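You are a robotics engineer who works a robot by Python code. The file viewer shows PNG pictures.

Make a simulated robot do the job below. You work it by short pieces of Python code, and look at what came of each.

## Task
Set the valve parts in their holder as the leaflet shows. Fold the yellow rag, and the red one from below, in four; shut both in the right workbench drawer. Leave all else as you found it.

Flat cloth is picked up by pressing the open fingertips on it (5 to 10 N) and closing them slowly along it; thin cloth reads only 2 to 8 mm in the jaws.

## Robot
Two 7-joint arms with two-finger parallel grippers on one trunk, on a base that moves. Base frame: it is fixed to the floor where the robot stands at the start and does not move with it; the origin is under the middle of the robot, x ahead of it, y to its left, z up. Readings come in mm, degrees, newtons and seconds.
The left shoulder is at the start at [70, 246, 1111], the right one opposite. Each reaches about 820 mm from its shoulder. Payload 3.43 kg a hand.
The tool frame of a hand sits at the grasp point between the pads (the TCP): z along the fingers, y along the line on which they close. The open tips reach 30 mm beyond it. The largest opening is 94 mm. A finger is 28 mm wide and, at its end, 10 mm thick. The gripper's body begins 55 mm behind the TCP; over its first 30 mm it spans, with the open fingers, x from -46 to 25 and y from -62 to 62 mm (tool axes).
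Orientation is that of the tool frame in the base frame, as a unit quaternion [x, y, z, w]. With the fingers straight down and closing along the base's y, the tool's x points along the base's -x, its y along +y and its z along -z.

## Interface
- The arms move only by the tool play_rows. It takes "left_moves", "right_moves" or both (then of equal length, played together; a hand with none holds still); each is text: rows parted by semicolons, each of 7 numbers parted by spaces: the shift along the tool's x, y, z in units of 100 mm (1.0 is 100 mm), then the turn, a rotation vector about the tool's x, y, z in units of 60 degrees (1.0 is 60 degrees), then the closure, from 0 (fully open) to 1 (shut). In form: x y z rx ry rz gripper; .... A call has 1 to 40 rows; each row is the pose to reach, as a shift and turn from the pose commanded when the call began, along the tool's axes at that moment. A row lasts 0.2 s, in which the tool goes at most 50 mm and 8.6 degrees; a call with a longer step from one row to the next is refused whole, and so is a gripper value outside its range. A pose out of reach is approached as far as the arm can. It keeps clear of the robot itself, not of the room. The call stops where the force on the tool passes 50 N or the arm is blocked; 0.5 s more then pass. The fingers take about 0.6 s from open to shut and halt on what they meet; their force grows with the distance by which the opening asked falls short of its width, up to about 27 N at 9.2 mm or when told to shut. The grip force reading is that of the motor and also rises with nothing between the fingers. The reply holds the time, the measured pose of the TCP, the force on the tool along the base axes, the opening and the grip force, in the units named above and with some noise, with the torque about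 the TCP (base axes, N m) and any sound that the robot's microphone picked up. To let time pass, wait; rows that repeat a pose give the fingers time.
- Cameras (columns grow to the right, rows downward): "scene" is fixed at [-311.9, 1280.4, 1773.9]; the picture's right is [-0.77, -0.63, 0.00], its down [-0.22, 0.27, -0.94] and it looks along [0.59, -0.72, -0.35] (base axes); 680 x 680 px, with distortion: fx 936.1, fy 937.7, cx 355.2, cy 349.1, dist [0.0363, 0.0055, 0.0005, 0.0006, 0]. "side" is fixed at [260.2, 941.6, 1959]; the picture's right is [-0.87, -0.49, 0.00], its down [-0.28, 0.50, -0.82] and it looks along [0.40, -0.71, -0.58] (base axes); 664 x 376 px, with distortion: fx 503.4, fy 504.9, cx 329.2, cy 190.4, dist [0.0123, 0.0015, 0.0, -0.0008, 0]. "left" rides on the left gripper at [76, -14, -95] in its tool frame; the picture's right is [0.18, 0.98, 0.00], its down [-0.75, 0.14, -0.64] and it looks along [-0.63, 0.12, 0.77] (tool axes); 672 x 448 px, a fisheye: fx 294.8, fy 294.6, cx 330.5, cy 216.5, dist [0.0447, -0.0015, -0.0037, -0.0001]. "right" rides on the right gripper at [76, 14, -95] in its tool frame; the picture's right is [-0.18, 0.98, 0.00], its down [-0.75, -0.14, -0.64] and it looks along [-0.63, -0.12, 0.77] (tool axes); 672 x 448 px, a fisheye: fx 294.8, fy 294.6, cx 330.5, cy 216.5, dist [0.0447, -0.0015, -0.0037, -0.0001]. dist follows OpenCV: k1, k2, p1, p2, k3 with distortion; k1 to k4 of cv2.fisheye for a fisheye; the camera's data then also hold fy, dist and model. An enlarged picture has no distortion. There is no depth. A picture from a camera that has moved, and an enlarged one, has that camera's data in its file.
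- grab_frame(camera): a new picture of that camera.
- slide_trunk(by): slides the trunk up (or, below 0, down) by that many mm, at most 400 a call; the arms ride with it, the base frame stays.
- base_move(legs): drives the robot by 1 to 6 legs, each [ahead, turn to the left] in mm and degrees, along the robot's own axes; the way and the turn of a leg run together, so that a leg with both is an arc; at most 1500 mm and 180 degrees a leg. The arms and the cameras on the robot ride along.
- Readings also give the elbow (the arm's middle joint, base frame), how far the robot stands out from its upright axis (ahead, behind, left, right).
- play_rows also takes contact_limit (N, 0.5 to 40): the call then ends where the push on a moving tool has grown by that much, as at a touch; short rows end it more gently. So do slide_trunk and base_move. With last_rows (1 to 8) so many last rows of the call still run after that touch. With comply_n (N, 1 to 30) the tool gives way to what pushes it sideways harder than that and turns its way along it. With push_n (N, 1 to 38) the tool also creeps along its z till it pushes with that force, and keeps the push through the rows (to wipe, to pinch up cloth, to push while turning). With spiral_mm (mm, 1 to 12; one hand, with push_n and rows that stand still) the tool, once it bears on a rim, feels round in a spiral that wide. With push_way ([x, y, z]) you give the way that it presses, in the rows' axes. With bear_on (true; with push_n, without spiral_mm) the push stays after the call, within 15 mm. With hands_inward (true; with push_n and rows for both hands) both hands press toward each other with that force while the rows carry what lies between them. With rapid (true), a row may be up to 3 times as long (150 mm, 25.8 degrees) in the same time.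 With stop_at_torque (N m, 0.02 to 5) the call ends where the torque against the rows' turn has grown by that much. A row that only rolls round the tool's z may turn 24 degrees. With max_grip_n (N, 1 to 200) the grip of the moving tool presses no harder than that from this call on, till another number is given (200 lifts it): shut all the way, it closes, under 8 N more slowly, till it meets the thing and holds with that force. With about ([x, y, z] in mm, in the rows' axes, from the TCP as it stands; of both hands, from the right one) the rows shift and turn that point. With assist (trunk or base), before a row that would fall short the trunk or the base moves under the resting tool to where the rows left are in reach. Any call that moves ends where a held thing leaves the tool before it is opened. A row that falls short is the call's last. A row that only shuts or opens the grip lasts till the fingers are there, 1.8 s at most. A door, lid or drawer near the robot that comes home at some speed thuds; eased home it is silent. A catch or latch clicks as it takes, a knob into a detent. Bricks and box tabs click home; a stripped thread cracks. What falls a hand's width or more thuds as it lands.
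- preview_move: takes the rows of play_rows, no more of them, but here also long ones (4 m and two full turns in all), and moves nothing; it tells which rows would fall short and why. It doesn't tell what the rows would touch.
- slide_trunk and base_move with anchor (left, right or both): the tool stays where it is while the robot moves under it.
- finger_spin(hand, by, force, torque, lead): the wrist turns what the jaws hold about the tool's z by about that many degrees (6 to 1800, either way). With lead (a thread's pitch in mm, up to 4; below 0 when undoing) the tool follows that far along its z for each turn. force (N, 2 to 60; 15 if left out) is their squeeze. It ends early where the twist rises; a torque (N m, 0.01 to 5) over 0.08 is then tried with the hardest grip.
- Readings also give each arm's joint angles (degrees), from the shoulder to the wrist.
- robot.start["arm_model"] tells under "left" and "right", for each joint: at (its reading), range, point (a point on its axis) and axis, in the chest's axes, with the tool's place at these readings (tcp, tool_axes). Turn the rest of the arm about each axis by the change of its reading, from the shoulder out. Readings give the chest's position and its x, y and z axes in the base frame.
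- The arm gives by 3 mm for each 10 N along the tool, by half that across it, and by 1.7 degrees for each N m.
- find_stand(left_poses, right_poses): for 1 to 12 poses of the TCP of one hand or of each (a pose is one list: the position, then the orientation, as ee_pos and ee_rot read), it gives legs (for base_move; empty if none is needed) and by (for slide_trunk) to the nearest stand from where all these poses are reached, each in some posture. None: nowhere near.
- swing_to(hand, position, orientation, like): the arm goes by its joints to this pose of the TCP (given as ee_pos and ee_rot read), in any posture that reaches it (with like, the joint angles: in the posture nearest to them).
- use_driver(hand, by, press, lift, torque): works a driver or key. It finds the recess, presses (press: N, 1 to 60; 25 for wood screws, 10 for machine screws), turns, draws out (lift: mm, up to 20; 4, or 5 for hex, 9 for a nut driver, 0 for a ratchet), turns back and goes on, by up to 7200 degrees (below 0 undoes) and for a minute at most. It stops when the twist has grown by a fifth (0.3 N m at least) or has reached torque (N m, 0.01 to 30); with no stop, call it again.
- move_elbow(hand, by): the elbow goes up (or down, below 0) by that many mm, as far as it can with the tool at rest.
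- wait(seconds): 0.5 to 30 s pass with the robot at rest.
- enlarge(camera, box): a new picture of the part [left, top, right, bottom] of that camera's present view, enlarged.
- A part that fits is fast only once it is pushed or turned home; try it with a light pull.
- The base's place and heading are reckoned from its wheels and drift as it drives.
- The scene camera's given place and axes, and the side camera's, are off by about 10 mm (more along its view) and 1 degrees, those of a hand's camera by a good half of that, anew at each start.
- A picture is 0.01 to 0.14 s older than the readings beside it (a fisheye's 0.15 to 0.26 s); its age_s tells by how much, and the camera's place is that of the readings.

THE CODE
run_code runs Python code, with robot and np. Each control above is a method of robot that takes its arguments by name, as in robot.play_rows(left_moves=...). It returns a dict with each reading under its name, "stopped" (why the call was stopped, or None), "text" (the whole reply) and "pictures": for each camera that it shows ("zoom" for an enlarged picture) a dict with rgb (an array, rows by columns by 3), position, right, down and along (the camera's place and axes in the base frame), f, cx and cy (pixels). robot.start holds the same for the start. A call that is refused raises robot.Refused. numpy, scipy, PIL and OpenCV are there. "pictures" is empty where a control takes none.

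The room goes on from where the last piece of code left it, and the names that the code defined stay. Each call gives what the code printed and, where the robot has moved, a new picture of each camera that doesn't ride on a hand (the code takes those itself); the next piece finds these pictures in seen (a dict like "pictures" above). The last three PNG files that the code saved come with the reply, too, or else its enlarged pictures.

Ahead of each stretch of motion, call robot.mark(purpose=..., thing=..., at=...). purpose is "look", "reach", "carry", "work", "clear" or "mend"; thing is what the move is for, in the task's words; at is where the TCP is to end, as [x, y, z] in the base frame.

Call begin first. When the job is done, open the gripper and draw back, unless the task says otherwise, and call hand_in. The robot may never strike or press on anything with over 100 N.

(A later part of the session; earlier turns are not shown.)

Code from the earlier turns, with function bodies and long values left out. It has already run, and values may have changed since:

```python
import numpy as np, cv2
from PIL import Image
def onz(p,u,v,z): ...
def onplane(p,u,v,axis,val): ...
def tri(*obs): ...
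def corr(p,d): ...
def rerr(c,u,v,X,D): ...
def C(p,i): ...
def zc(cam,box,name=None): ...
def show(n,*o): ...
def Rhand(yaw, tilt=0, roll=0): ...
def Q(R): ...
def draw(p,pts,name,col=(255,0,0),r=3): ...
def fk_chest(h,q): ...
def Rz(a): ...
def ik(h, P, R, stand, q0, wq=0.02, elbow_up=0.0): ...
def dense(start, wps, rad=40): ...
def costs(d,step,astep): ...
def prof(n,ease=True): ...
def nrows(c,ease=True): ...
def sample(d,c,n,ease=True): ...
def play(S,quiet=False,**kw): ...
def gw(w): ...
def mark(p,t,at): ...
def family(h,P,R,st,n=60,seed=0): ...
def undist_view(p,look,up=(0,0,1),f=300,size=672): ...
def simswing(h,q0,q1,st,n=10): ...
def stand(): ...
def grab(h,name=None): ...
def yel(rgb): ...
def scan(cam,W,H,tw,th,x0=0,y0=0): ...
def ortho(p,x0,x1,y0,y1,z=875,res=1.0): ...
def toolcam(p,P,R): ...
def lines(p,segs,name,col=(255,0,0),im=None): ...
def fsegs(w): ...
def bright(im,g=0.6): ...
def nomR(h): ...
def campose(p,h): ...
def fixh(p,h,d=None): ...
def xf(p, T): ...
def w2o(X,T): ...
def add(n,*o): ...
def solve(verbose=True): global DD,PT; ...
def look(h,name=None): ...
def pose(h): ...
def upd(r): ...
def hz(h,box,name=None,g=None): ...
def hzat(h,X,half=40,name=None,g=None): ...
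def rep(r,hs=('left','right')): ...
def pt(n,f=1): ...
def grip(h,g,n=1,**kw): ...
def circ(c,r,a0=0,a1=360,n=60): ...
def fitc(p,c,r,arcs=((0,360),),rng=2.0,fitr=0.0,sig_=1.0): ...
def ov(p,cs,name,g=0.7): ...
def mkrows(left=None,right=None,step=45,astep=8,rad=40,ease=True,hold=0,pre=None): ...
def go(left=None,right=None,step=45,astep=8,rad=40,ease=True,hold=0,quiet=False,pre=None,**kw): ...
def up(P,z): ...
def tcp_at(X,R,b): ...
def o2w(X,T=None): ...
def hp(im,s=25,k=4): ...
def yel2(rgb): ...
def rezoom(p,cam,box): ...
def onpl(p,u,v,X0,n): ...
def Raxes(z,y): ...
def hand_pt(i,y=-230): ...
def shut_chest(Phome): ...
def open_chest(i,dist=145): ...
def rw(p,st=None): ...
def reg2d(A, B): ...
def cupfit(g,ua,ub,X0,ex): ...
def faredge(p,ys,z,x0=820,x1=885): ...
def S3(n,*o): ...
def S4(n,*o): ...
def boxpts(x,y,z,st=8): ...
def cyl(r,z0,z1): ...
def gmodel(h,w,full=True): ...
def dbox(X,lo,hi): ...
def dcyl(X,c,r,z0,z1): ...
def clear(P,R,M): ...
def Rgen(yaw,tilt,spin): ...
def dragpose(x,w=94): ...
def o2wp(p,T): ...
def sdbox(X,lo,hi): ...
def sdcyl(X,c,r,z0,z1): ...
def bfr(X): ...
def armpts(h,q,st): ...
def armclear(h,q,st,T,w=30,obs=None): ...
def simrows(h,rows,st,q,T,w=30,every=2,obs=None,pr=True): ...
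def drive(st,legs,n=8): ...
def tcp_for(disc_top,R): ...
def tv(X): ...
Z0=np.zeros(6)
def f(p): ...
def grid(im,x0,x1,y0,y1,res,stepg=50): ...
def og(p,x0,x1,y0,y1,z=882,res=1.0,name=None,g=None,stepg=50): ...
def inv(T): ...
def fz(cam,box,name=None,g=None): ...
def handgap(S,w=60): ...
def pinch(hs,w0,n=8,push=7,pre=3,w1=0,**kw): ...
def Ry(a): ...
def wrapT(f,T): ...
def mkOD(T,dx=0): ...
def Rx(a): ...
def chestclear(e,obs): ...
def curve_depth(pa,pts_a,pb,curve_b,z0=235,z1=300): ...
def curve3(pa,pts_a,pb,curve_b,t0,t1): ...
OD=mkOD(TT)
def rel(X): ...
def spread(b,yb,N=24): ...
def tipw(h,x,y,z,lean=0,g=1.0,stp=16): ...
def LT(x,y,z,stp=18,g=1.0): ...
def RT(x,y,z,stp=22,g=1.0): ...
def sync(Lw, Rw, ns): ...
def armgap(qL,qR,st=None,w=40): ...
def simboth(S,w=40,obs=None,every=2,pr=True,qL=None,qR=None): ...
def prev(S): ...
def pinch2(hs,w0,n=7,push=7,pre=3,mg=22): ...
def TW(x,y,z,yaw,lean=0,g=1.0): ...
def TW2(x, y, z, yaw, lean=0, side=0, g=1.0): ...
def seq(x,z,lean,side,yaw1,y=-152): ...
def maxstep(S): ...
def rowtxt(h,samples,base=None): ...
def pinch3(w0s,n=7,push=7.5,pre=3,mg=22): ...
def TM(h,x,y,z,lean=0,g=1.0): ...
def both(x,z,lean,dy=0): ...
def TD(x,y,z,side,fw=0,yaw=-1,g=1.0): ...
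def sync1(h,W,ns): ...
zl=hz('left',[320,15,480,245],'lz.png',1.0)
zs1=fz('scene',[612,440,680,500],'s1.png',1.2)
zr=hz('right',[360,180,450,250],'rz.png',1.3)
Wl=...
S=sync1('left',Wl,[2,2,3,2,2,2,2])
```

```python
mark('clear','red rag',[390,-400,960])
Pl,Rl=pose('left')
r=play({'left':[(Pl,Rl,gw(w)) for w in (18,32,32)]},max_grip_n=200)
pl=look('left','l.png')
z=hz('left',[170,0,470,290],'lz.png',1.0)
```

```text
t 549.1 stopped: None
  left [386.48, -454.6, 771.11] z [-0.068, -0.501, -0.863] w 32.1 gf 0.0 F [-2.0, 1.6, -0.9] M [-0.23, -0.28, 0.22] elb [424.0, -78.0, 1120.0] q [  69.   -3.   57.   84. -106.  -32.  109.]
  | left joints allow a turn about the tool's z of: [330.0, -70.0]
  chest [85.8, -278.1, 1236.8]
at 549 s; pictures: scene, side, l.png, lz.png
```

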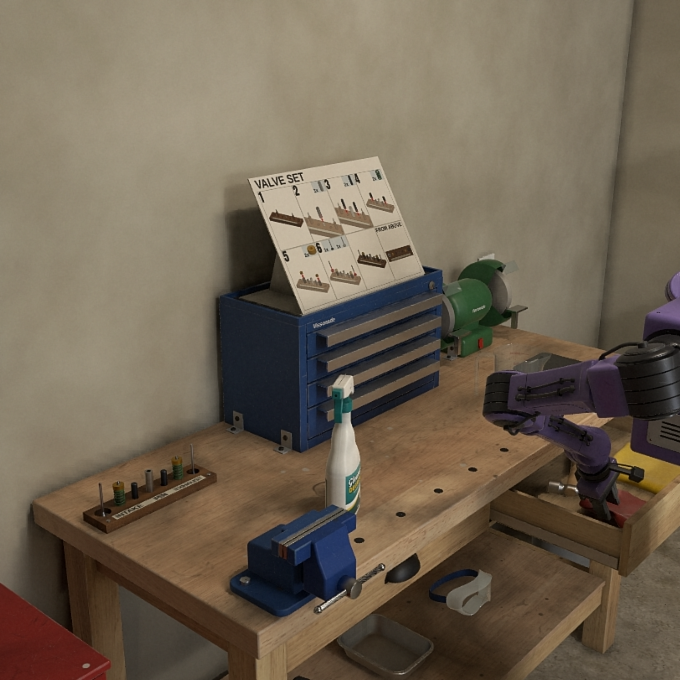

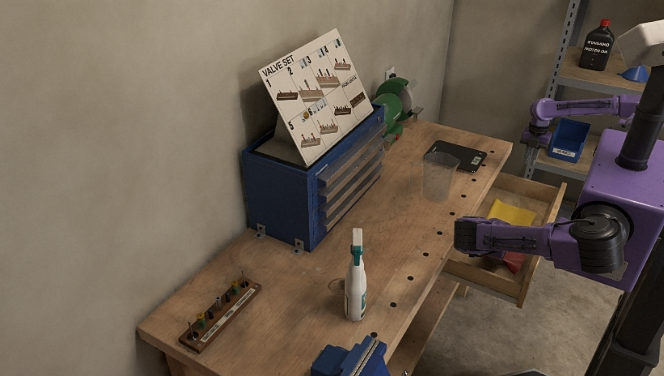

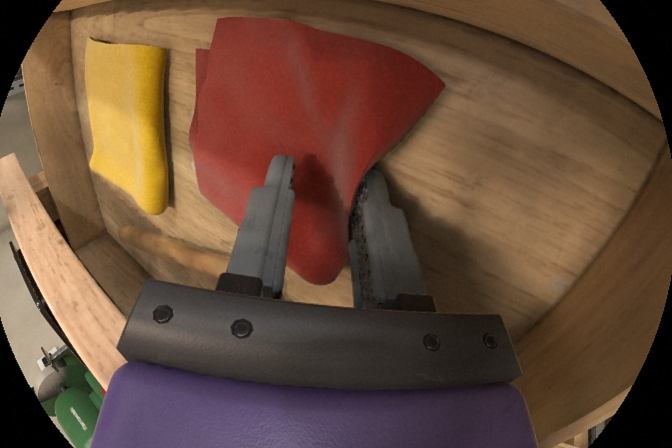

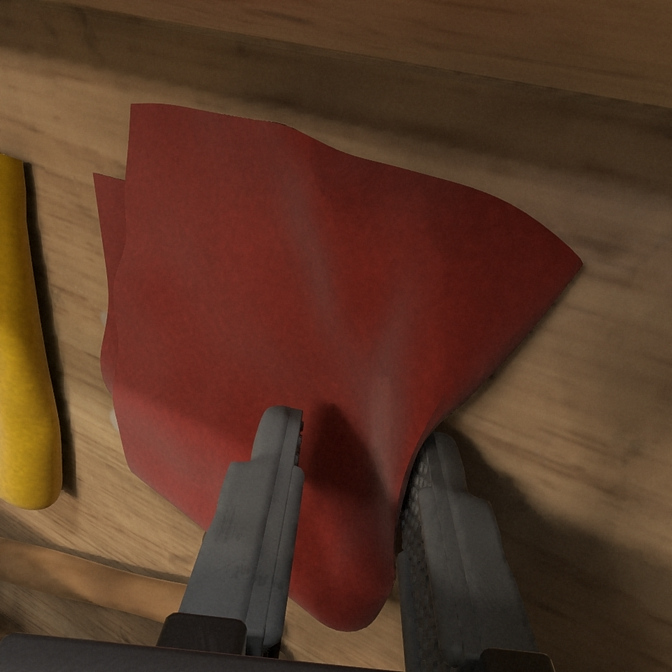

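```python
g32=gw(32)
Ww=[TD(385,-452,755,27,-4,g=g32),TD(385,-436,800,20,-3,g=g32),TD(392,-400,900,8,0,g=gw(60))]
S=sync1('left',Ww,[3,3,4])
S['left']=[(P,R,g32 if i<6 else gw(60)) for i,(P,R,g) in enumerate(S['left'])]
maxstep(S); simboth(S,every=1,w=32,obs={k:OD[k] for k in ('dleft','dfront','benchtop')})
r=play(S)
pl=look('left','l.png'); pr=look('right')
og(pl,270,540,-700,-380,z=730,res=0.45,name='a.png',g=1.0,stepg=20)
zs=fz('scene',[540,430,680,540],'s1.png',1.2)
```

```text
left max mm 28.1 max deg 3.6
0 [[387, -451, 772]] e 0 0 gap 273 (19, 'dleft') (104, 'benchtop') [70, -3, 57, 85, -105, -33, 109] [78, 109, 87, 117, -66, -90, -57]
1 [[387, -446, 774]] e 0 0 gap 271 (16, 'dleft') (104, 'benchtop') [71, -2, 57, 86, -104, -34, 110] [78, 109, 87, 117, -66, -90, -57]
2 [[387, -440, 779]] e 0 0 gap 268 (15, 'dleft') (104, 'benchtop') [72, -2, 57, 87, -103, -36, 111] [78, 109, 87, 117, -66, -90, -57]
3 [[387, -435, 789]] e 0 0 gap 258 (17, 'dleft') (104, 'benchtop') [74, -2, 57, 89, -102, -39, 113] [78, 109, 87, 117, -66, -90, -57]
4 [[387, -430, 809]] e 0 0 gap 239 (27, 'dleft') (104, 'benchtop') [78, -2, 58, 93, -98, -43, 116] [78, 109, 87, 117, -66, -90, -57]
5 [[387, -424, 833]] e 0 0 gap 219 (49, 'dleft') (104, 'benchtop') [82, -2, 59, 96, -94, -48, 118] [78, 109, 87, 117, -66, -90, -57]
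6 [[387, -417, 859]] e 0 0 gap 199 (61, 'dleft') (104, 'benchtop') [87, -2, 60, 99, -88, -53, 121] [78, 109, 87, 117, -66, -90, -57]
7 [[389, -409, 886]] e 0 0 gap 182 (66, 'dleft') (104, 'benchtop') [91, -2, 62, 102, -83, -58, 123] [78, 109, 87, 117, -66, -90, -57]
8 [[391, -402, 910]] e 0 0 gap 169 (77, 'dleft') (104, 'benchtop') [96, -2, 63, 104, -77, -62, 124] [78, 109, 87, 117, -66, -90, -57]
9 [[392, -396, 930]] e 0 0 gap 161 (90, 'dleft') (104, 'benchtop') [99, -1, 65, 106, -73, -65, 124] [78, 109, 87, 117, -66, -90, -57]
t 551.7 stopped: None
  left [391.98, -394.47, 929.71] z [-0.001, -0.141, -0.99] w 60.1 gf 0.1 F [-0.5, 0.6, -1.1] M [-0.1, -0.1, 0.01] elb [448.0, -70.0, 1267.0] q [ 99.  -1.  65. 106. -73. -65. 124.]
  | left joints allow a turn about the tool's z of: [300.0, -60.0]
  chest [85.9, -278.0, 1235.6]
at 552 s; pictures: scene, side, l.png, a.png, s1.png
```

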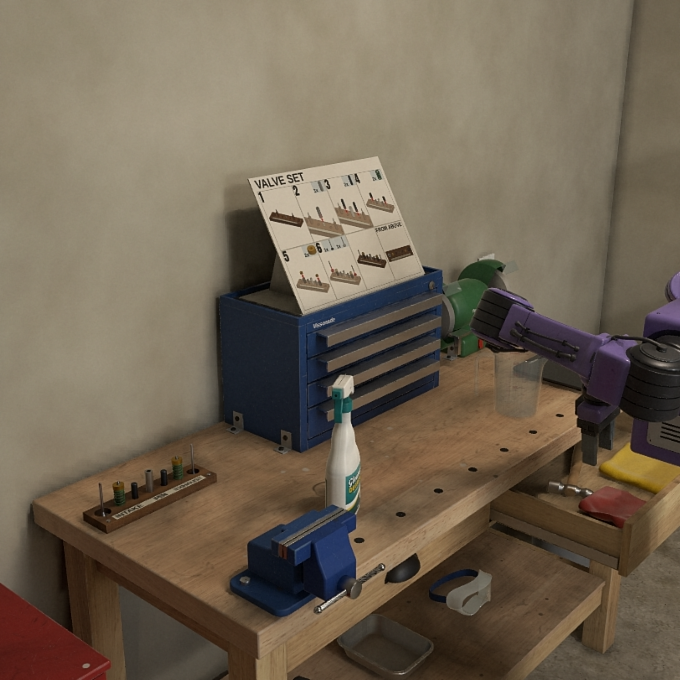

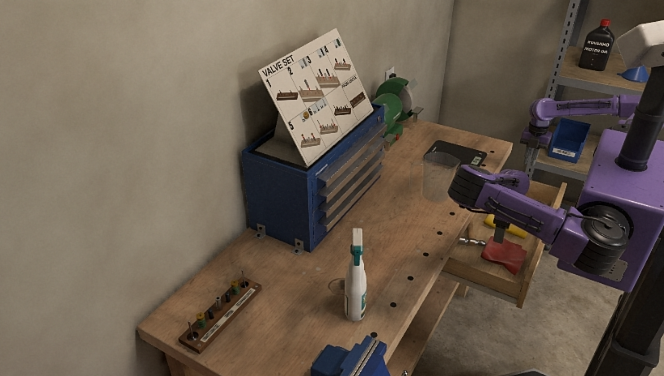

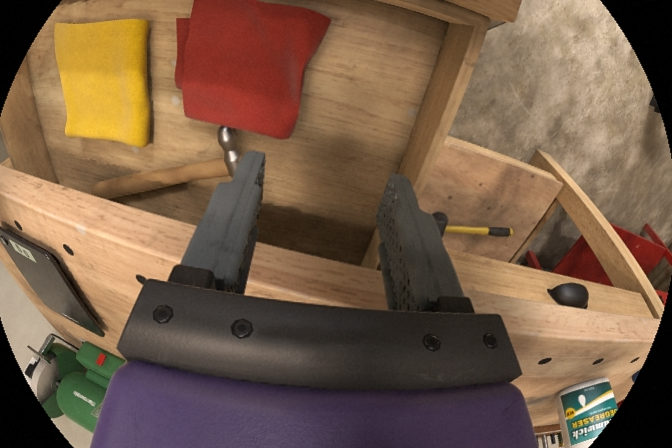

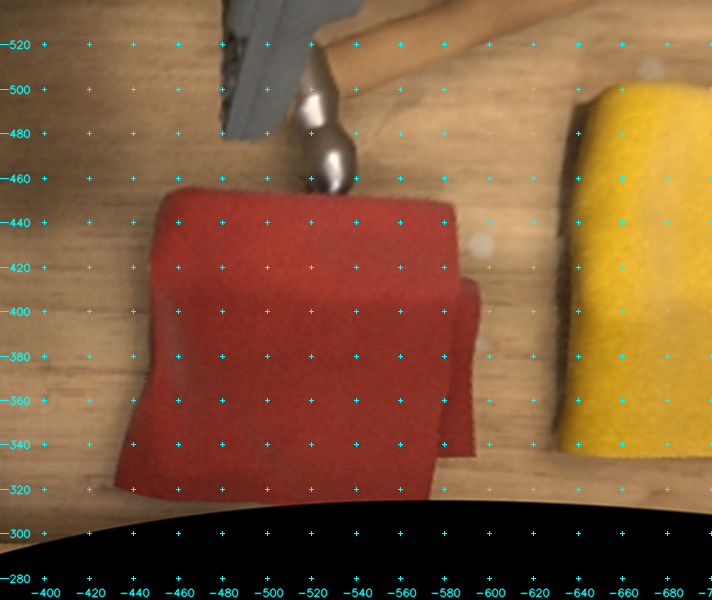

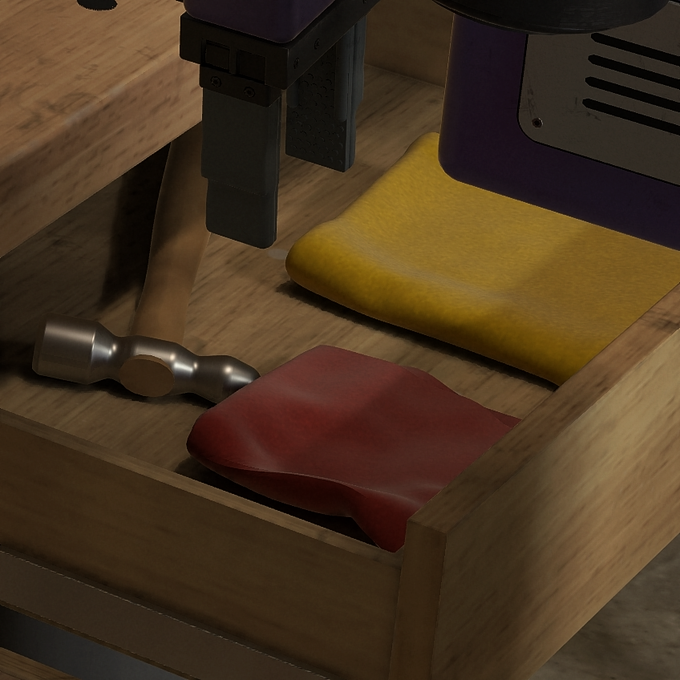

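```python
zl=hz('left',[160,0,345,160],'lz.png',1.0)
zs=fz('scene',[570,475,650,535],'s1.png',1.2)
zd=fz('side',[465,228,535,282],'s2.png',1.3)
```

```text
at 552 s; pictures: lz.png, s1.png, s2.png
```

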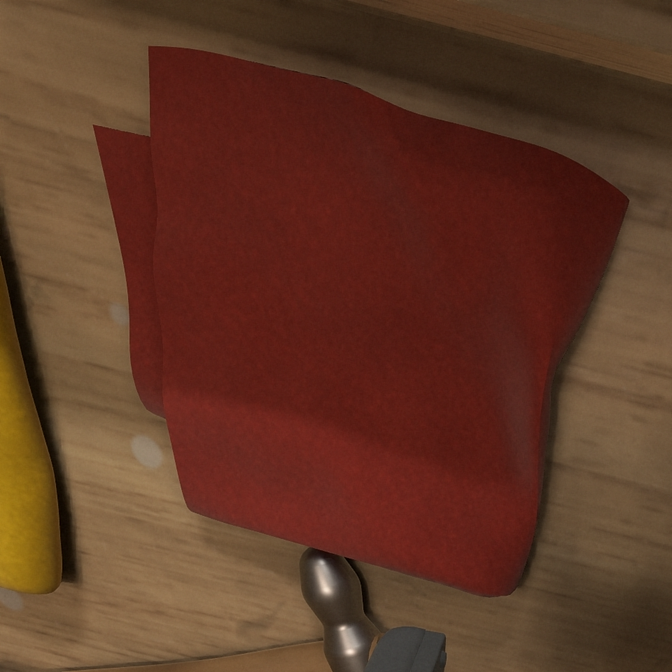

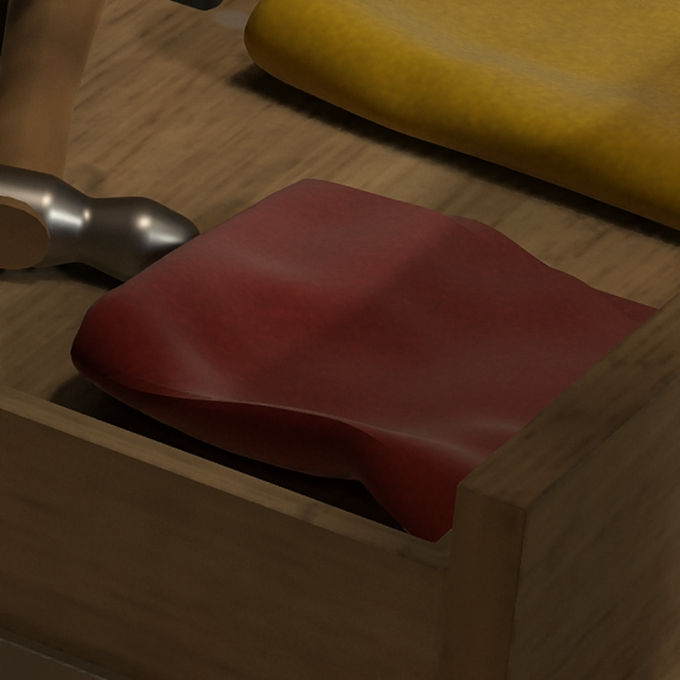

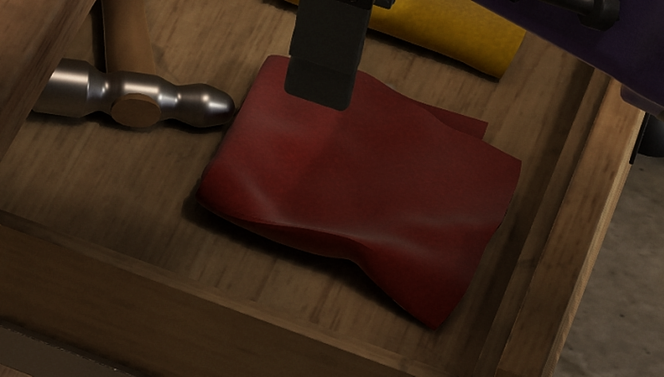

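```python
print('top corner',tri((zl,149,46),(zd,521,161)))
print('inner corner',tri((zl,93,125),(zd,488,122)))
print('back right',tri((zl,190,510),(zd,270,56),(zs,305,180)))
print('front crease',tri((zl,629,200),(zd,433,329)))
print('back crease',tri((zl,505,592),(zd,198,195),(zs,76,345)))
print('crease mid',tri((zl,545,400),(zd,300,229),(zs,270,405)))
```

```text
top corner (array([ 312.2, -578.3,  720. ]), [1.6605313967431719, 1.6605313967432362])
inner corner (array([ 333.8, -598.7,  722. ]), [1.7589689958534387, 1.7589689958532573])
back right (array([ 443.6, -578.4,  735.9]), [2.6236457437181886, 0.4761984149337461, 2.272553808281669])
front crease (array([ 321.6, -431.2,  721.4]), [0.9392890539056356, 0.9392890539055282])
back crease (array([ 446.7, -453.6,  737. ]), [2.5287363709610378, 1.988154974957904, 0.9945792865895343])
crease mid (array([ 386.7, -446.1,  742.2]), [8.749595500438176, 6.5327051101262334, 2.6674728429048495])
at 552 s; pictures: none, as the robot has not moved
```

```python
def TP(x,y,z,p,yaw=-1,g=1.0,stp=45):
    R_=Ry(-(90-p))@Rhand(yaw); return (np.array([x,y,z],float)-R_[:,2]*30,R_,g,stp)
Ra=[(np.array([300,-775,965.]),Ry(-12)@Rhand(55),1.0),(np.array([205,-735,890.]),Ry(-32)@Rhand(18),1.0),TP(225,-712,790,45),TP(238,-710,748,45)]
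La=[(np.array([400,-300,1000.]),Rhand(-12),gw(80)),(np.array([420,-120,1030.]),Rhand(-35),0.0)]
S=mkrows(left=La,right=Ra,step=40)
print(len(S['right'])); maxstep(S); qL,qR=simboth(S,every=2,w=14,obs=OD); prev(S)
OB={k:OD[k] for k in ('benchtop','apron','shelf','jug','scale')}
for x,p,z in ((300,44,747),(380,40,744),(460,33,740),(530,27,737),(561,26,736),(566,26,736)):
    P,R,_,_=TP(x,-710,z,p); qR,e,pts=ik('right',P,R,stand(),qR)
    print(x,p,round(e),np.round(qR),np.round(pts[3]),[armclear('right',qR,stand(),Z0,2,{k:OD[k]}) for k in ('benchtop','shelf')])
```

```text
16
left max mm 20.9 max deg 2.6
right max mm 32.1 max deg 7.8
0 [[393, -388, 935], [392, -799, 974]] e 0 0 gap 163 (96, 'dleft') (118, 'benchtop') [100, 0, 65, 108, -72, -66, 124] [78, 112, 87, 119, -67, -88, -55]
2 [[395, -358, 957], [355, -789, 971]] e 0 0 gap 173 (111, 'dleft') (121, 'dfront') [103, 5, 66, 113, -68, -70, 120] [78, 122, 84, 127, -71, -80, -48]
4 [[398, -324, 982], [313, -778, 964]] e 0 0 gap 186 (123, 'benchtop') (102, 'dfront') [107, 10, 67, 118, -63, -74, 115] [79, 135, 78, 135, -78, -71, -40]
6 [[402, -287, 1000], [276, -765, 946]] e 0 0 gap 206 (132, 'benchtop') (81, 'dfront') [110, 17, 67, 123, -60, -78, 110] [81, 147, 69, 139, -85, -59, -39]
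8 [[406, -247, 1009], [241, -750, 918]] e 0 0 gap 239 (135, 'benchtop') (56, 'dfront') [111, 26, 66, 129, -60, -80, 102] [60, 147, 64, 140, -89, -23, -44]
10 [[410, -206, 1016], [213, -736, 887]] e 0 0 gap 272 (137, 'benchtop') (40, 'dfront') [113, 36, 65, 133, -60, -82, 93] [61, 147, 50, 138, -85, -5, -55]
12 [[415, -165, 1023], [204, -720, 839]] e 0 0 gap 307 (140, 'benchtop') (17, 'dfront') [114, 46, 63, 137, -60, -86, 83] [61, 131, 36, 129, -107, 25, -36]
14 [[419, -128, 1029], [212, -711, 786]] e 0 0 gap 339 (142, 'benchtop') (10, 'dfront') [115, 56, 62, 139, -59, -90, 74] [79, 125, 17, 118, -108, 33, -36]
15 [[420, -120, 1030], [217, -710, 769]] e 0 0 gap 343 (143, 'benchtop') (5, 'dfront') [115, 58, 62, 140, -59, -91, 71] [85, 124, 13, 115, -107, 32, -37]
every row is in reach
300 44 0 [ 93. 120.  13. 116. -91.  28. -47.] [   5. -776. 1200.] [(212, 'benchtop'), (585, 'shelf')]
380 40 0 [111. 115.   3. 112. -79.  27. -55.] [  40. -785. 1164.] [(142, 'benchtop'), (544, 'shelf')]
460 33 0 [134. 123.  -7. 103. -80.  20. -55.] [  50. -765. 1103.] [(88, 'benchtop'), (511, 'shelf')]
530 27 0 [152. 129. -15.  92. -92.  17. -46.] [  83. -745. 1057.] [(36, 'benchtop'), (492, 'shelf')]
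561 26 0 [159. 131. -17.  88. -92.  14. -45.] [ 101. -736. 1041.] [(16, 'benchtop'), (487, 'shelf')]
566 26 0 [160. 132. -17.  87. -92.  14. -46.] [ 104. -734. 1038.] [(14, 'benchtop'), (487, 'shelf')]
at 552 s; pictures: scene, side
```

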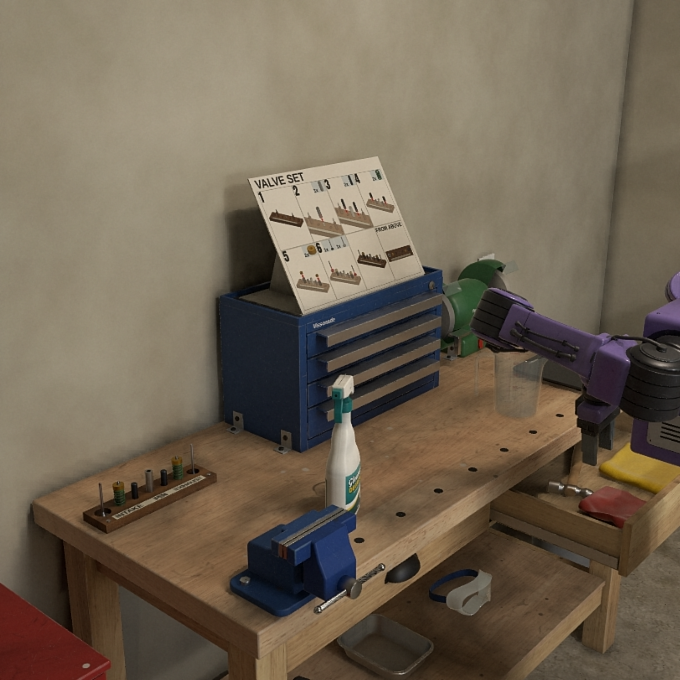

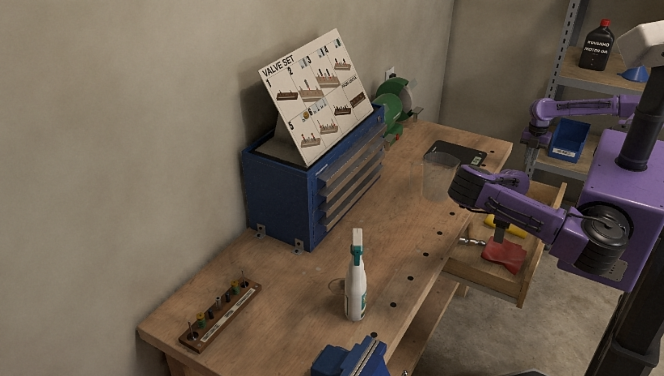

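```python
Ra=[(np.array([310,-780,945.]),Ry(-8)@Rhand(55),1.0),(np.array([218,-742,885.]),Ry(-20)@Rhand(15),1.0),TP(222,-720,805,63),TP(230,-716,768,62)]
S=mkrows(left=La,right=Ra,step=40)
print(len(S['right'])); maxstep(S); qL,qR=simboth(S,every=2,w=14,obs=OD); prev(S)
push=[]
for x in np.arange(240,551,31):
    f=(x-240)/(550-240); push.append(TP(x,-716,768-16*f,62-38*f)[:3])
q=qR.copy()
for P,R,_ in push+[TP(558,-716,752,24)[:3]]:
    q,e,pts=ik('right',P,R,stand(),q)
    tip=(np.vstack(gmodel('right',0))@R.T+P)
    print(np.round(P+R[:,2]*30),round(e),np.round(q),np.round(pts[3]),armclear('right',q,stand(),Z0,2,{'benchtop':OD['benchtop']}),'front-most',round(tip[tip[:,2]<830,0].max()))
print(robot.preview_move(right_moves=rowtxt('right',S['right']+push))['text'])
```

```text
15
left max mm 22.5 max deg 2.9
right max mm 28.0 max deg 7.7
0 [[393, -387, 935], [393, -799, 973]] e 0 0 gap 164 (96, 'dleft') (116, 'benchtop') [100, 0, 65, 108, -72, -66, 124] [78, 111, 87, 118, -67, -88, -55]
2 [[395, -355, 959], [358, -791, 961]] e 0 0 gap 174 (113, 'dleft') (114, 'dfront') [103, 5, 66, 113, -68, -70, 120] [77, 120, 83, 125, -72, -80, -46]
4 [[398, -319, 985], [320, -781, 947]] e 0 0 gap 188 (125, 'benchtop') (87, 'dfront') [108, 11, 67, 118, -62, -75, 115] [77, 129, 78, 132, -79, -71, -36]
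6 [[402, -278, 1003], [284, -769, 928]] e 0 0 gap 213 (133, 'benchtop') (66, 'dfront') [111, 19, 67, 124, -60, -78, 108] [78, 138, 70, 136, -87, -62, -30]
8 [[407, -234, 1011], [251, -756, 906]] e 0 0 gap 248 (136, 'benchtop') (45, 'dfront') [112, 29, 66, 130, -60, -81, 99] [79, 147, 61, 139, -94, -52, -24]
10 [[412, -190, 1018], [224, -742, 882]] e 0 0 gap 285 (138, 'benchtop') (30, 'dfront') [113, 40, 64, 135, -60, -84, 89] [70, 147, 54, 139, -106, -32, -13]
12 [[417, -146, 1026], [211, -724, 839]] e 0 0 gap 324 (141, 'benchtop') (16, 'dfront') [115, 51, 63, 138, -60, -88, 78] [77, 147, 39, 134, -122, -19, -1]
14 [[420, -120, 1030], [216, -716, 794]] e 0 0 gap 343 (143, 'benchtop') (10, 'dfront') [115, 58, 62, 140, -59, -91, 71] [88, 147, 29, 127, -130, -18, 2]
every row is in reach
[ 240. -716.  768.] 0 [  90.  147.   29.  127. -130.  -21.    4.] [ -88. -691. 1211.] (262, 'benchtop') front-most 253
[ 271. -716.  766.] 0 [  95.  146.   28.  126. -131.  -20.    4.] [ -84. -693. 1188.] (233, 'benchtop') front-most 283
[ 302. -716.  765.] 0 [ 101.  146.   26.  124. -132.  -19.    4.] [ -77. -693. 1165.] (204, 'benchtop') front-most 314
[ 333. -716.  763.] 0 [ 107.  146.   24.  121. -134.  -18.    4.] [ -68. -694. 1142.] (175, 'benchtop') front-most 344
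[ 364. -716.  762.] 0 [ 113.  145.   21.  118. -135.  -17.    3.] [ -57. -694. 1120.] (147, 'benchtop') front-most 374
[ 395. -716.  760.] 0 [ 119.  145.   18.  115. -136.  -15.    2.] [ -43. -694. 1098.] (121, 'benchtop') front-most 405
[ 426. -716.  758.] 0 [ 125.  145.   15.  111. -137.  -12.    1.] [ -27. -695. 1078.] (96, 'benchtop') front-most 435
[ 457. -716.  757.] 0 [ 132.  144.   12.  107. -138.   -9.   -0.] [  -8. -695. 1060.] (76, 'benchtop') front-most 465
[ 488. -716.  755.] 0 [ 138.  144.    8.  102. -139.   -5.   -2.] [  14. -697. 1044.] (60, 'benchtop') front-most 495
[ 519. -716.  754.] 0 [ 145.  143.    4.   97. -140.   -1.   -3.] [  38. -698. 1030.] (43, 'benchtop') front-most 526
[ 550. -716.  752.] 0 [ 152.  143.   -1.   91. -141.    4.   -3.] [  64. -699. 1019.] (18, 'benchtop') front-most 556
[ 558. -716.  752.] 0 [ 154.  143.   -2.   90. -141.    4.   -3.] [  71. -699. 1016.] (10, 'benchtop') front-most 564
every row is in reach
at 552 s; pictures: scene, side
```

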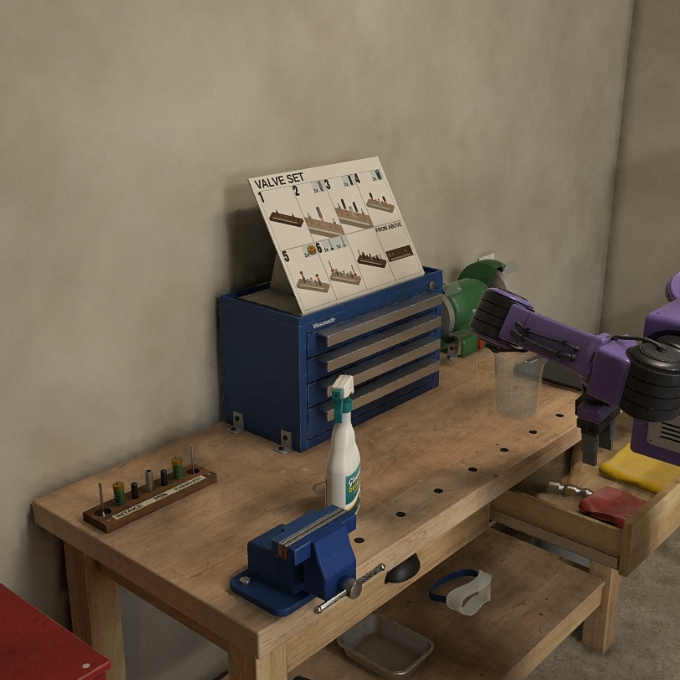

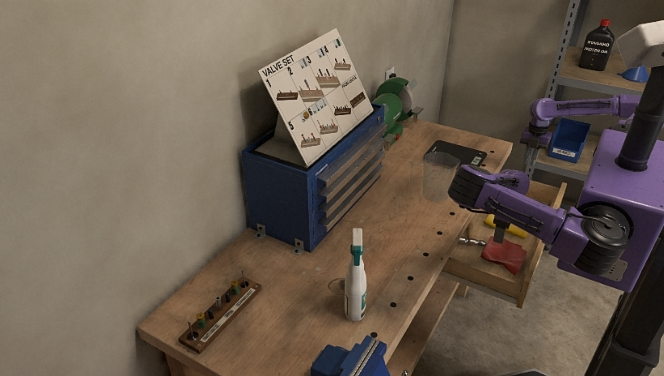

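```python
pr=look('right')
print('front top outer edge',[np.round(onz(pr,u_,v_,828)) for u_,v_ in ((481,60),(478,130),(467,210))])
Ra=[(np.array([310,-780,948.]),Ry(-8)@Rhand(55),1.0),(np.array([214,-742,890.]),Ry(-20)@Rhand(15),1.0),TP(216,-720,805,63),TP(224,-716,764,62)]
S=mkrows(left=La,right=Ra,step=40)
mark('reach','right workbench drawer',Ra[-1][0])
r=play(S)
pr=look('right','r.png'); pl=look('left','l.png')
```

```text
front top outer edge [array([ 262., -811.,  828.]), array([ 261., -745.,  828.]), array([ 263., -645.,  828.])]
t 555.3 stopped: None
  left [419.2, -120.5, 1029.17] z [0.001, 0.001, -1.0] w 93.4 gf 0.1 F [-2.1, 0.9, -1.8] M [-0.13, -0.35, -0.06] elb [331.0, 195.0, 1298.0] q [116.  58.  62. 140. -59. -91.  71.]
  right [210.01, -716.66, 790.28] z [0.469, 0.002, -0.883] w 0.0 gf 15.2 F [6.0, -10.0, -1.0] M [1.08, 0.65, 0.6] elb [-86.0, -695.0, 1221.0] q [  87.  146.   29.  126. -132.  -16.    4.]
  | left joints allow a turn about the tool's z of: [250.0, -200.0]
  | right joints allow a turn about the tool's z of: [170.0, -210.0]
  chest [85.9, -278.2, 1235.0]
at 555 s; pictures: scene, side, r.png, l.png
```

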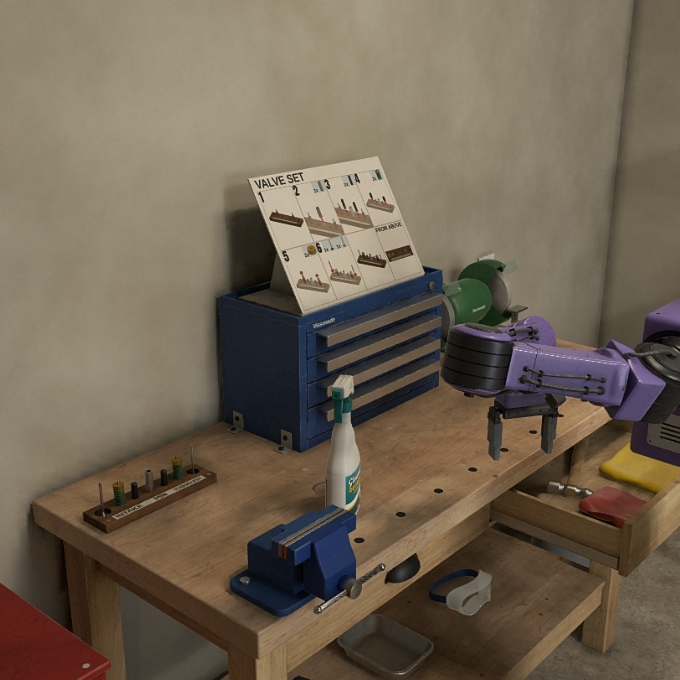

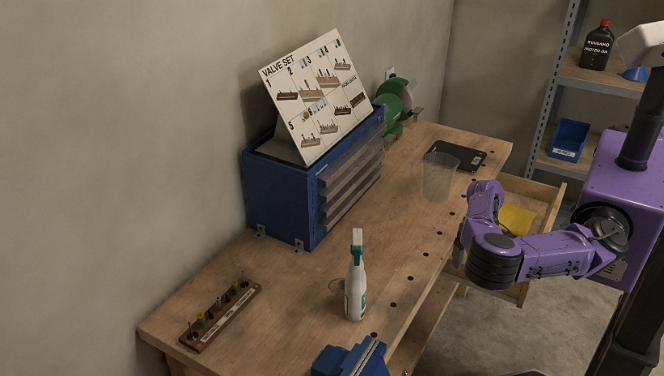

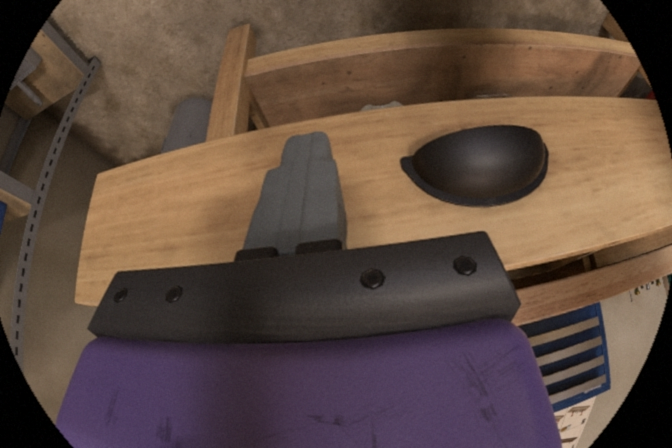

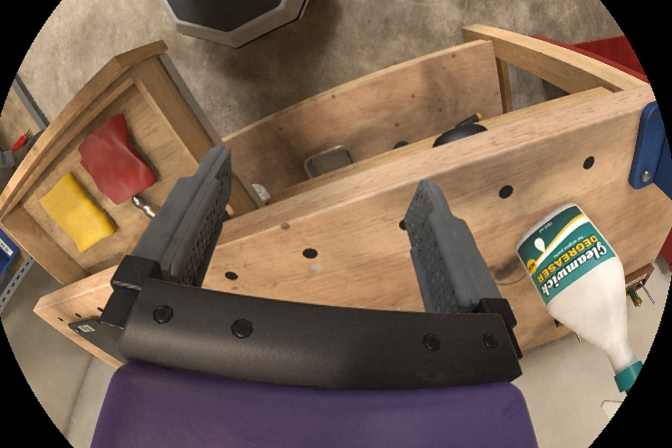

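```python
steps=[8,8,7,7,8,11,15,19,22,22,22,22,22,22,21,19,16,12,8,5]
xs=224+np.cumsum(steps); print(xs[-1])
def pushpose(x):
    f=np.clip((x-245)/(550-245),0,1); return TP(x,-716,764-21*f,62-38*f)[:3]
S={'right':[pushpose(x) for x in xs]}
maxstep(S); prev(S)
mark('work','right workbench drawer',pushpose(556)[0])
r=play(S)
pr=look('right','r.png'); pl=look('left','l.png')
```

```text
520
right max mm 21.3 max deg 2.7
every row is in reach
t 559.7 stopped: None
  right [492.03, -716.2, 760.3] z [0.886, -0.007, -0.463] w 0.0 gf 15.2 F [0.7, -12.6, 0.6] M [0.61, 0.18, 1.41] elb [41.0, -695.0, 1026.0] q [ 146.  144.    3.   95. -145.    0.    1.]
  | right joints allow a turn about the tool's z of: [360.0, -190.0]
  chest [85.1, -277.8, 1236.3]
at 560 s; pictures: scene, side, r.png, l.png
```

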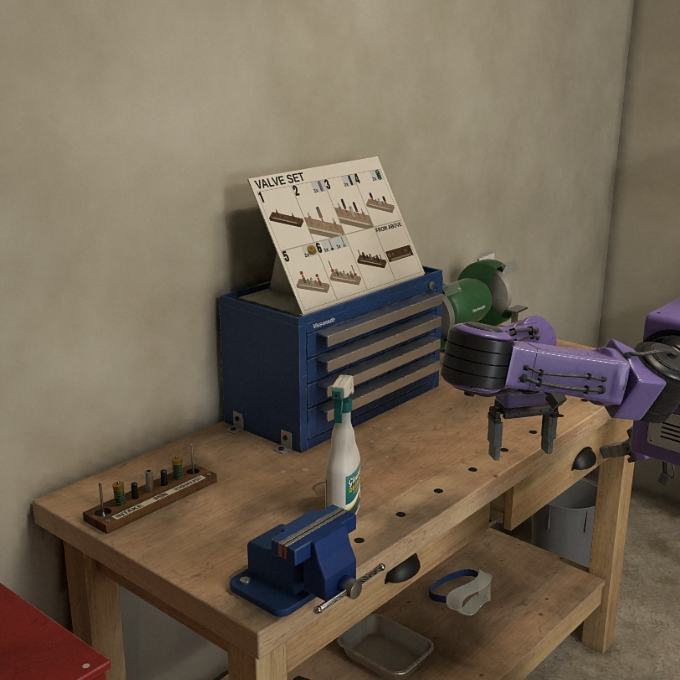

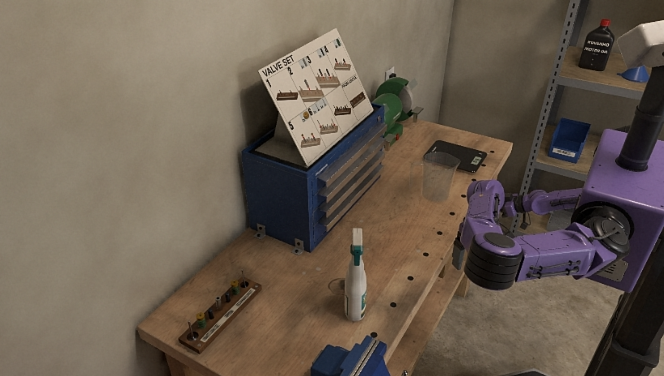

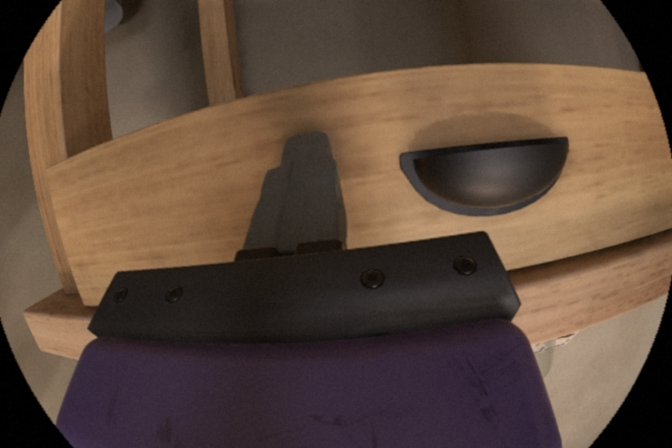

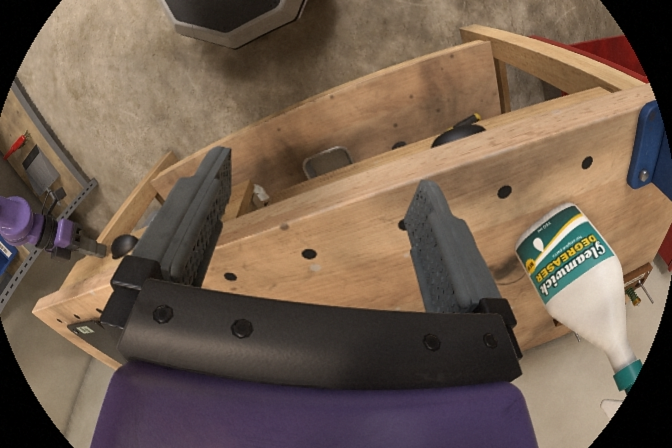

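```python
xs=np.arange(524,571,4)
S={'right':[TP(x,-716,746-3*min(1,(x-520)/30),27.5-3.5*min(1,(x-520)/30))[:3] for x in xs]}
r=play(S,contact_limit=10)
P,R=pose('right'); print('tips',P+R[:,2]*30)
pr=look('right','r.png')
zs=fz('scene',[470,420,640,560],'s1.png',1.0)
```

```text
t 562.9 stopped: stopped in row 12 (right hand): the force on the tool changed by as much as was asked; the commanded pose now lies on the row's line, as far along as the tool got
  right [533.77, -716.4, 754.32] z [0.912, 0.008, -0.411] w 0.0 gf 15.2 F [-4.6, -0.9, 0.0] M [0.02, -0.06, 0.0] elb [82.0, -705.0, 1017.0] q [ 156.  141.   -5.   87. -136.    6.   -7.]
  | right joints allow a turn about the tool's z of: [210.0, -190.0]
  | heard: click
  | stopped in row 12 (right hand): the force on the tool changed by as much as was asked; the commanded pose now lies on the row's line, as far along as the tool got
  chest [84.7, -277.8, 1235.5]
tips [ 561.1 -716.2  742. ]
at 563 s; pictures: scene, side, r.png, s1.png
```

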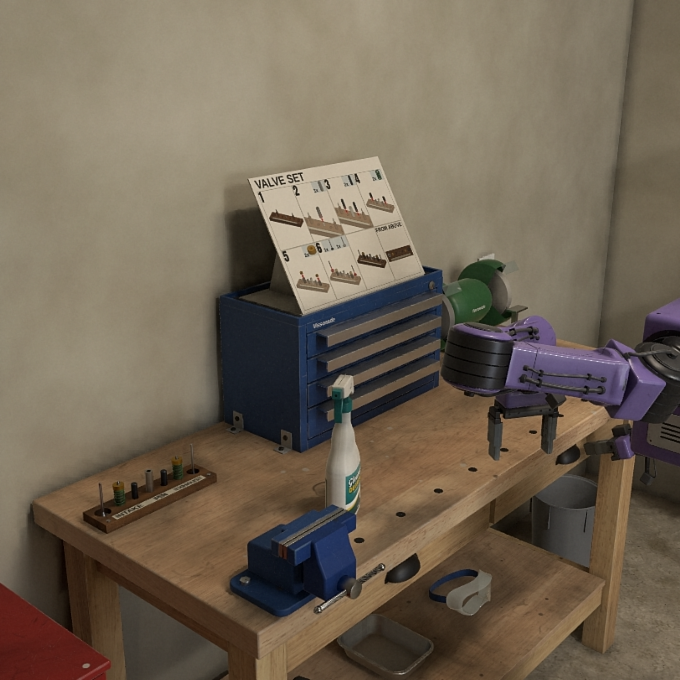

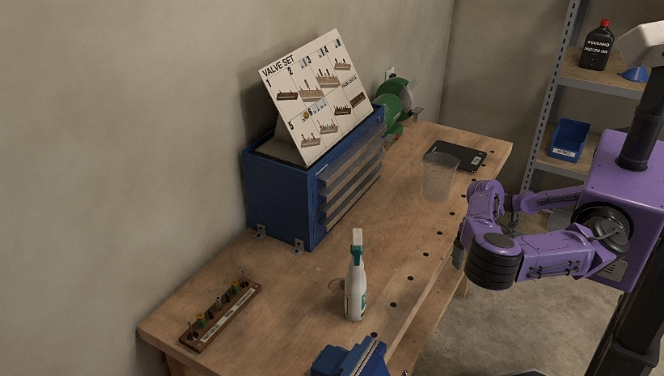

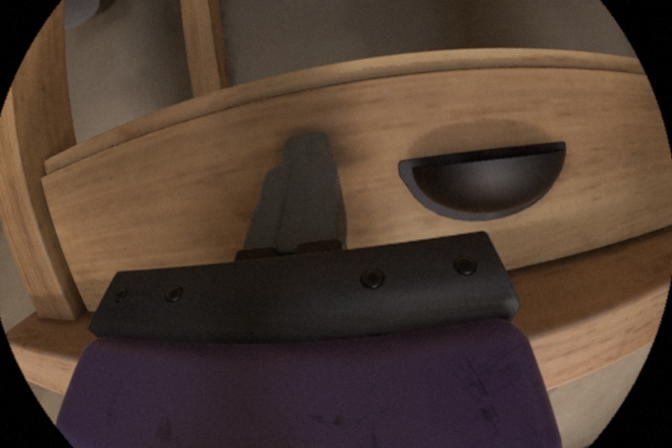

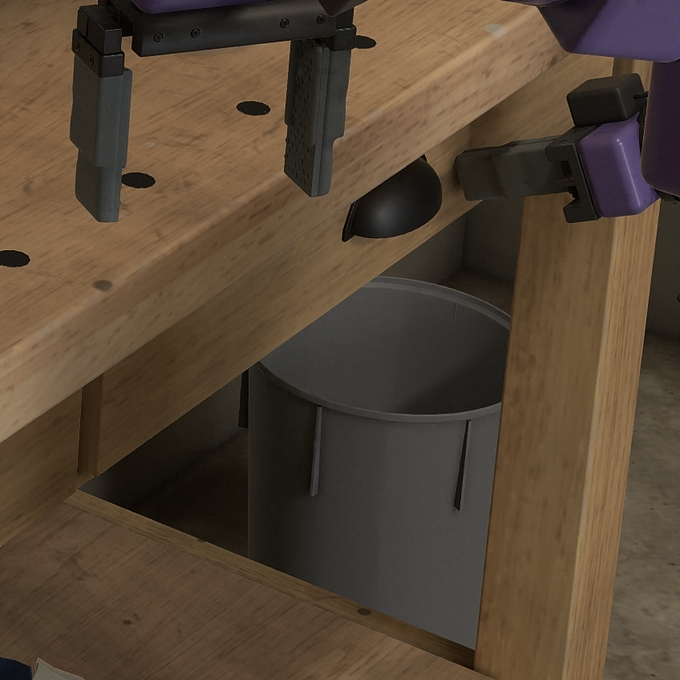

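```python
Ra=[TP(500,-718,748,27,g=1.0),TP(420,-725,790,40,g=0.4),TP(385,-728,840,50,g=0.0)]
S=mkrows(right=Ra,step=32)
maxstep(S); simboth(S,every=2,w=60,obs={k:OD[k] for k in ('benchtop','apron','shelf','jug','scale')})
mark('clear','right workbench drawer',Ra[-1][0])
r=play(S)
s0=robot.start['pictures']['scene']['rgb']; s1=robot.grab_frame(camera='scene')['pictures']['scene']['rgb']
Image.fromarray(np.hstack([s0,s1])).save('cmp.png')
d0=robot.start['pictures']['side']['rgb']; d1=robot.grab_frame(camera='side')['pictures']['side']['rgb']
Image.fromarray(np.vstack([d0,d1])).save('cmp2.png')
a=Image.fromarray(s0[420:500,530:630]).resize((600,480),Image.BICUBIC); b=Image.fromarray(s1[420:500,530:630]).resize((600,480),Image.BICUBIC)
Image.fromarray(np.hstack([np.array(a),np.array(b)])).save('cmp3.png')
```

```text
right max mm 39.3 max deg 6.1
0 [[518, -717, 756]] e 0 0 gap 343 (137, 'benchtop') (23, 'benchtop') [116, 58, 62, 140, -59, -91, 71] [152, 141, -3, 90, -136, 5, -8]
2 [[452, -720, 776]] e 0 0 gap 343 (137, 'benchtop') (62, 'benchtop') [116, 58, 62, 140, -59, -91, 71] [135, 143, 9, 103, -134, -3, -6]
4 [[390, -726, 824]] e 0 0 gap 343 (137, 'benchtop') (89, 'benchtop') [116, 58, 62, 140, -59, -91, 71] [117, 145, 25, 121, -129, -22, 3]
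6 [[366, -728, 863]] e 0 0 gap 343 (137, 'benchtop') (113, 'benchtop') [116, 58, 62, 140, -59, -91, 71] [108, 144, 36, 130, -122, -34, 9]
t 564.9 stopped: None
  right [367.99, -726.36, 862.22] z [0.647, -0.002, -0.763] w 93.5 gf 0.1 F [0.9, 1.5, -1.0] M [-0.13, -0.04, -0.16] elb [-48.0, -728.0, 1168.0] q [ 102.  138.   36.  130. -130.  -28.   19.]
  | right joints allow a turn about the tool's z of: [160.0, -230.0]
  chest [85.8, -278.0, 1235.7]
at 565 s; pictures: scene, side, cmp.png, cmp2.png, cmp3.png
```

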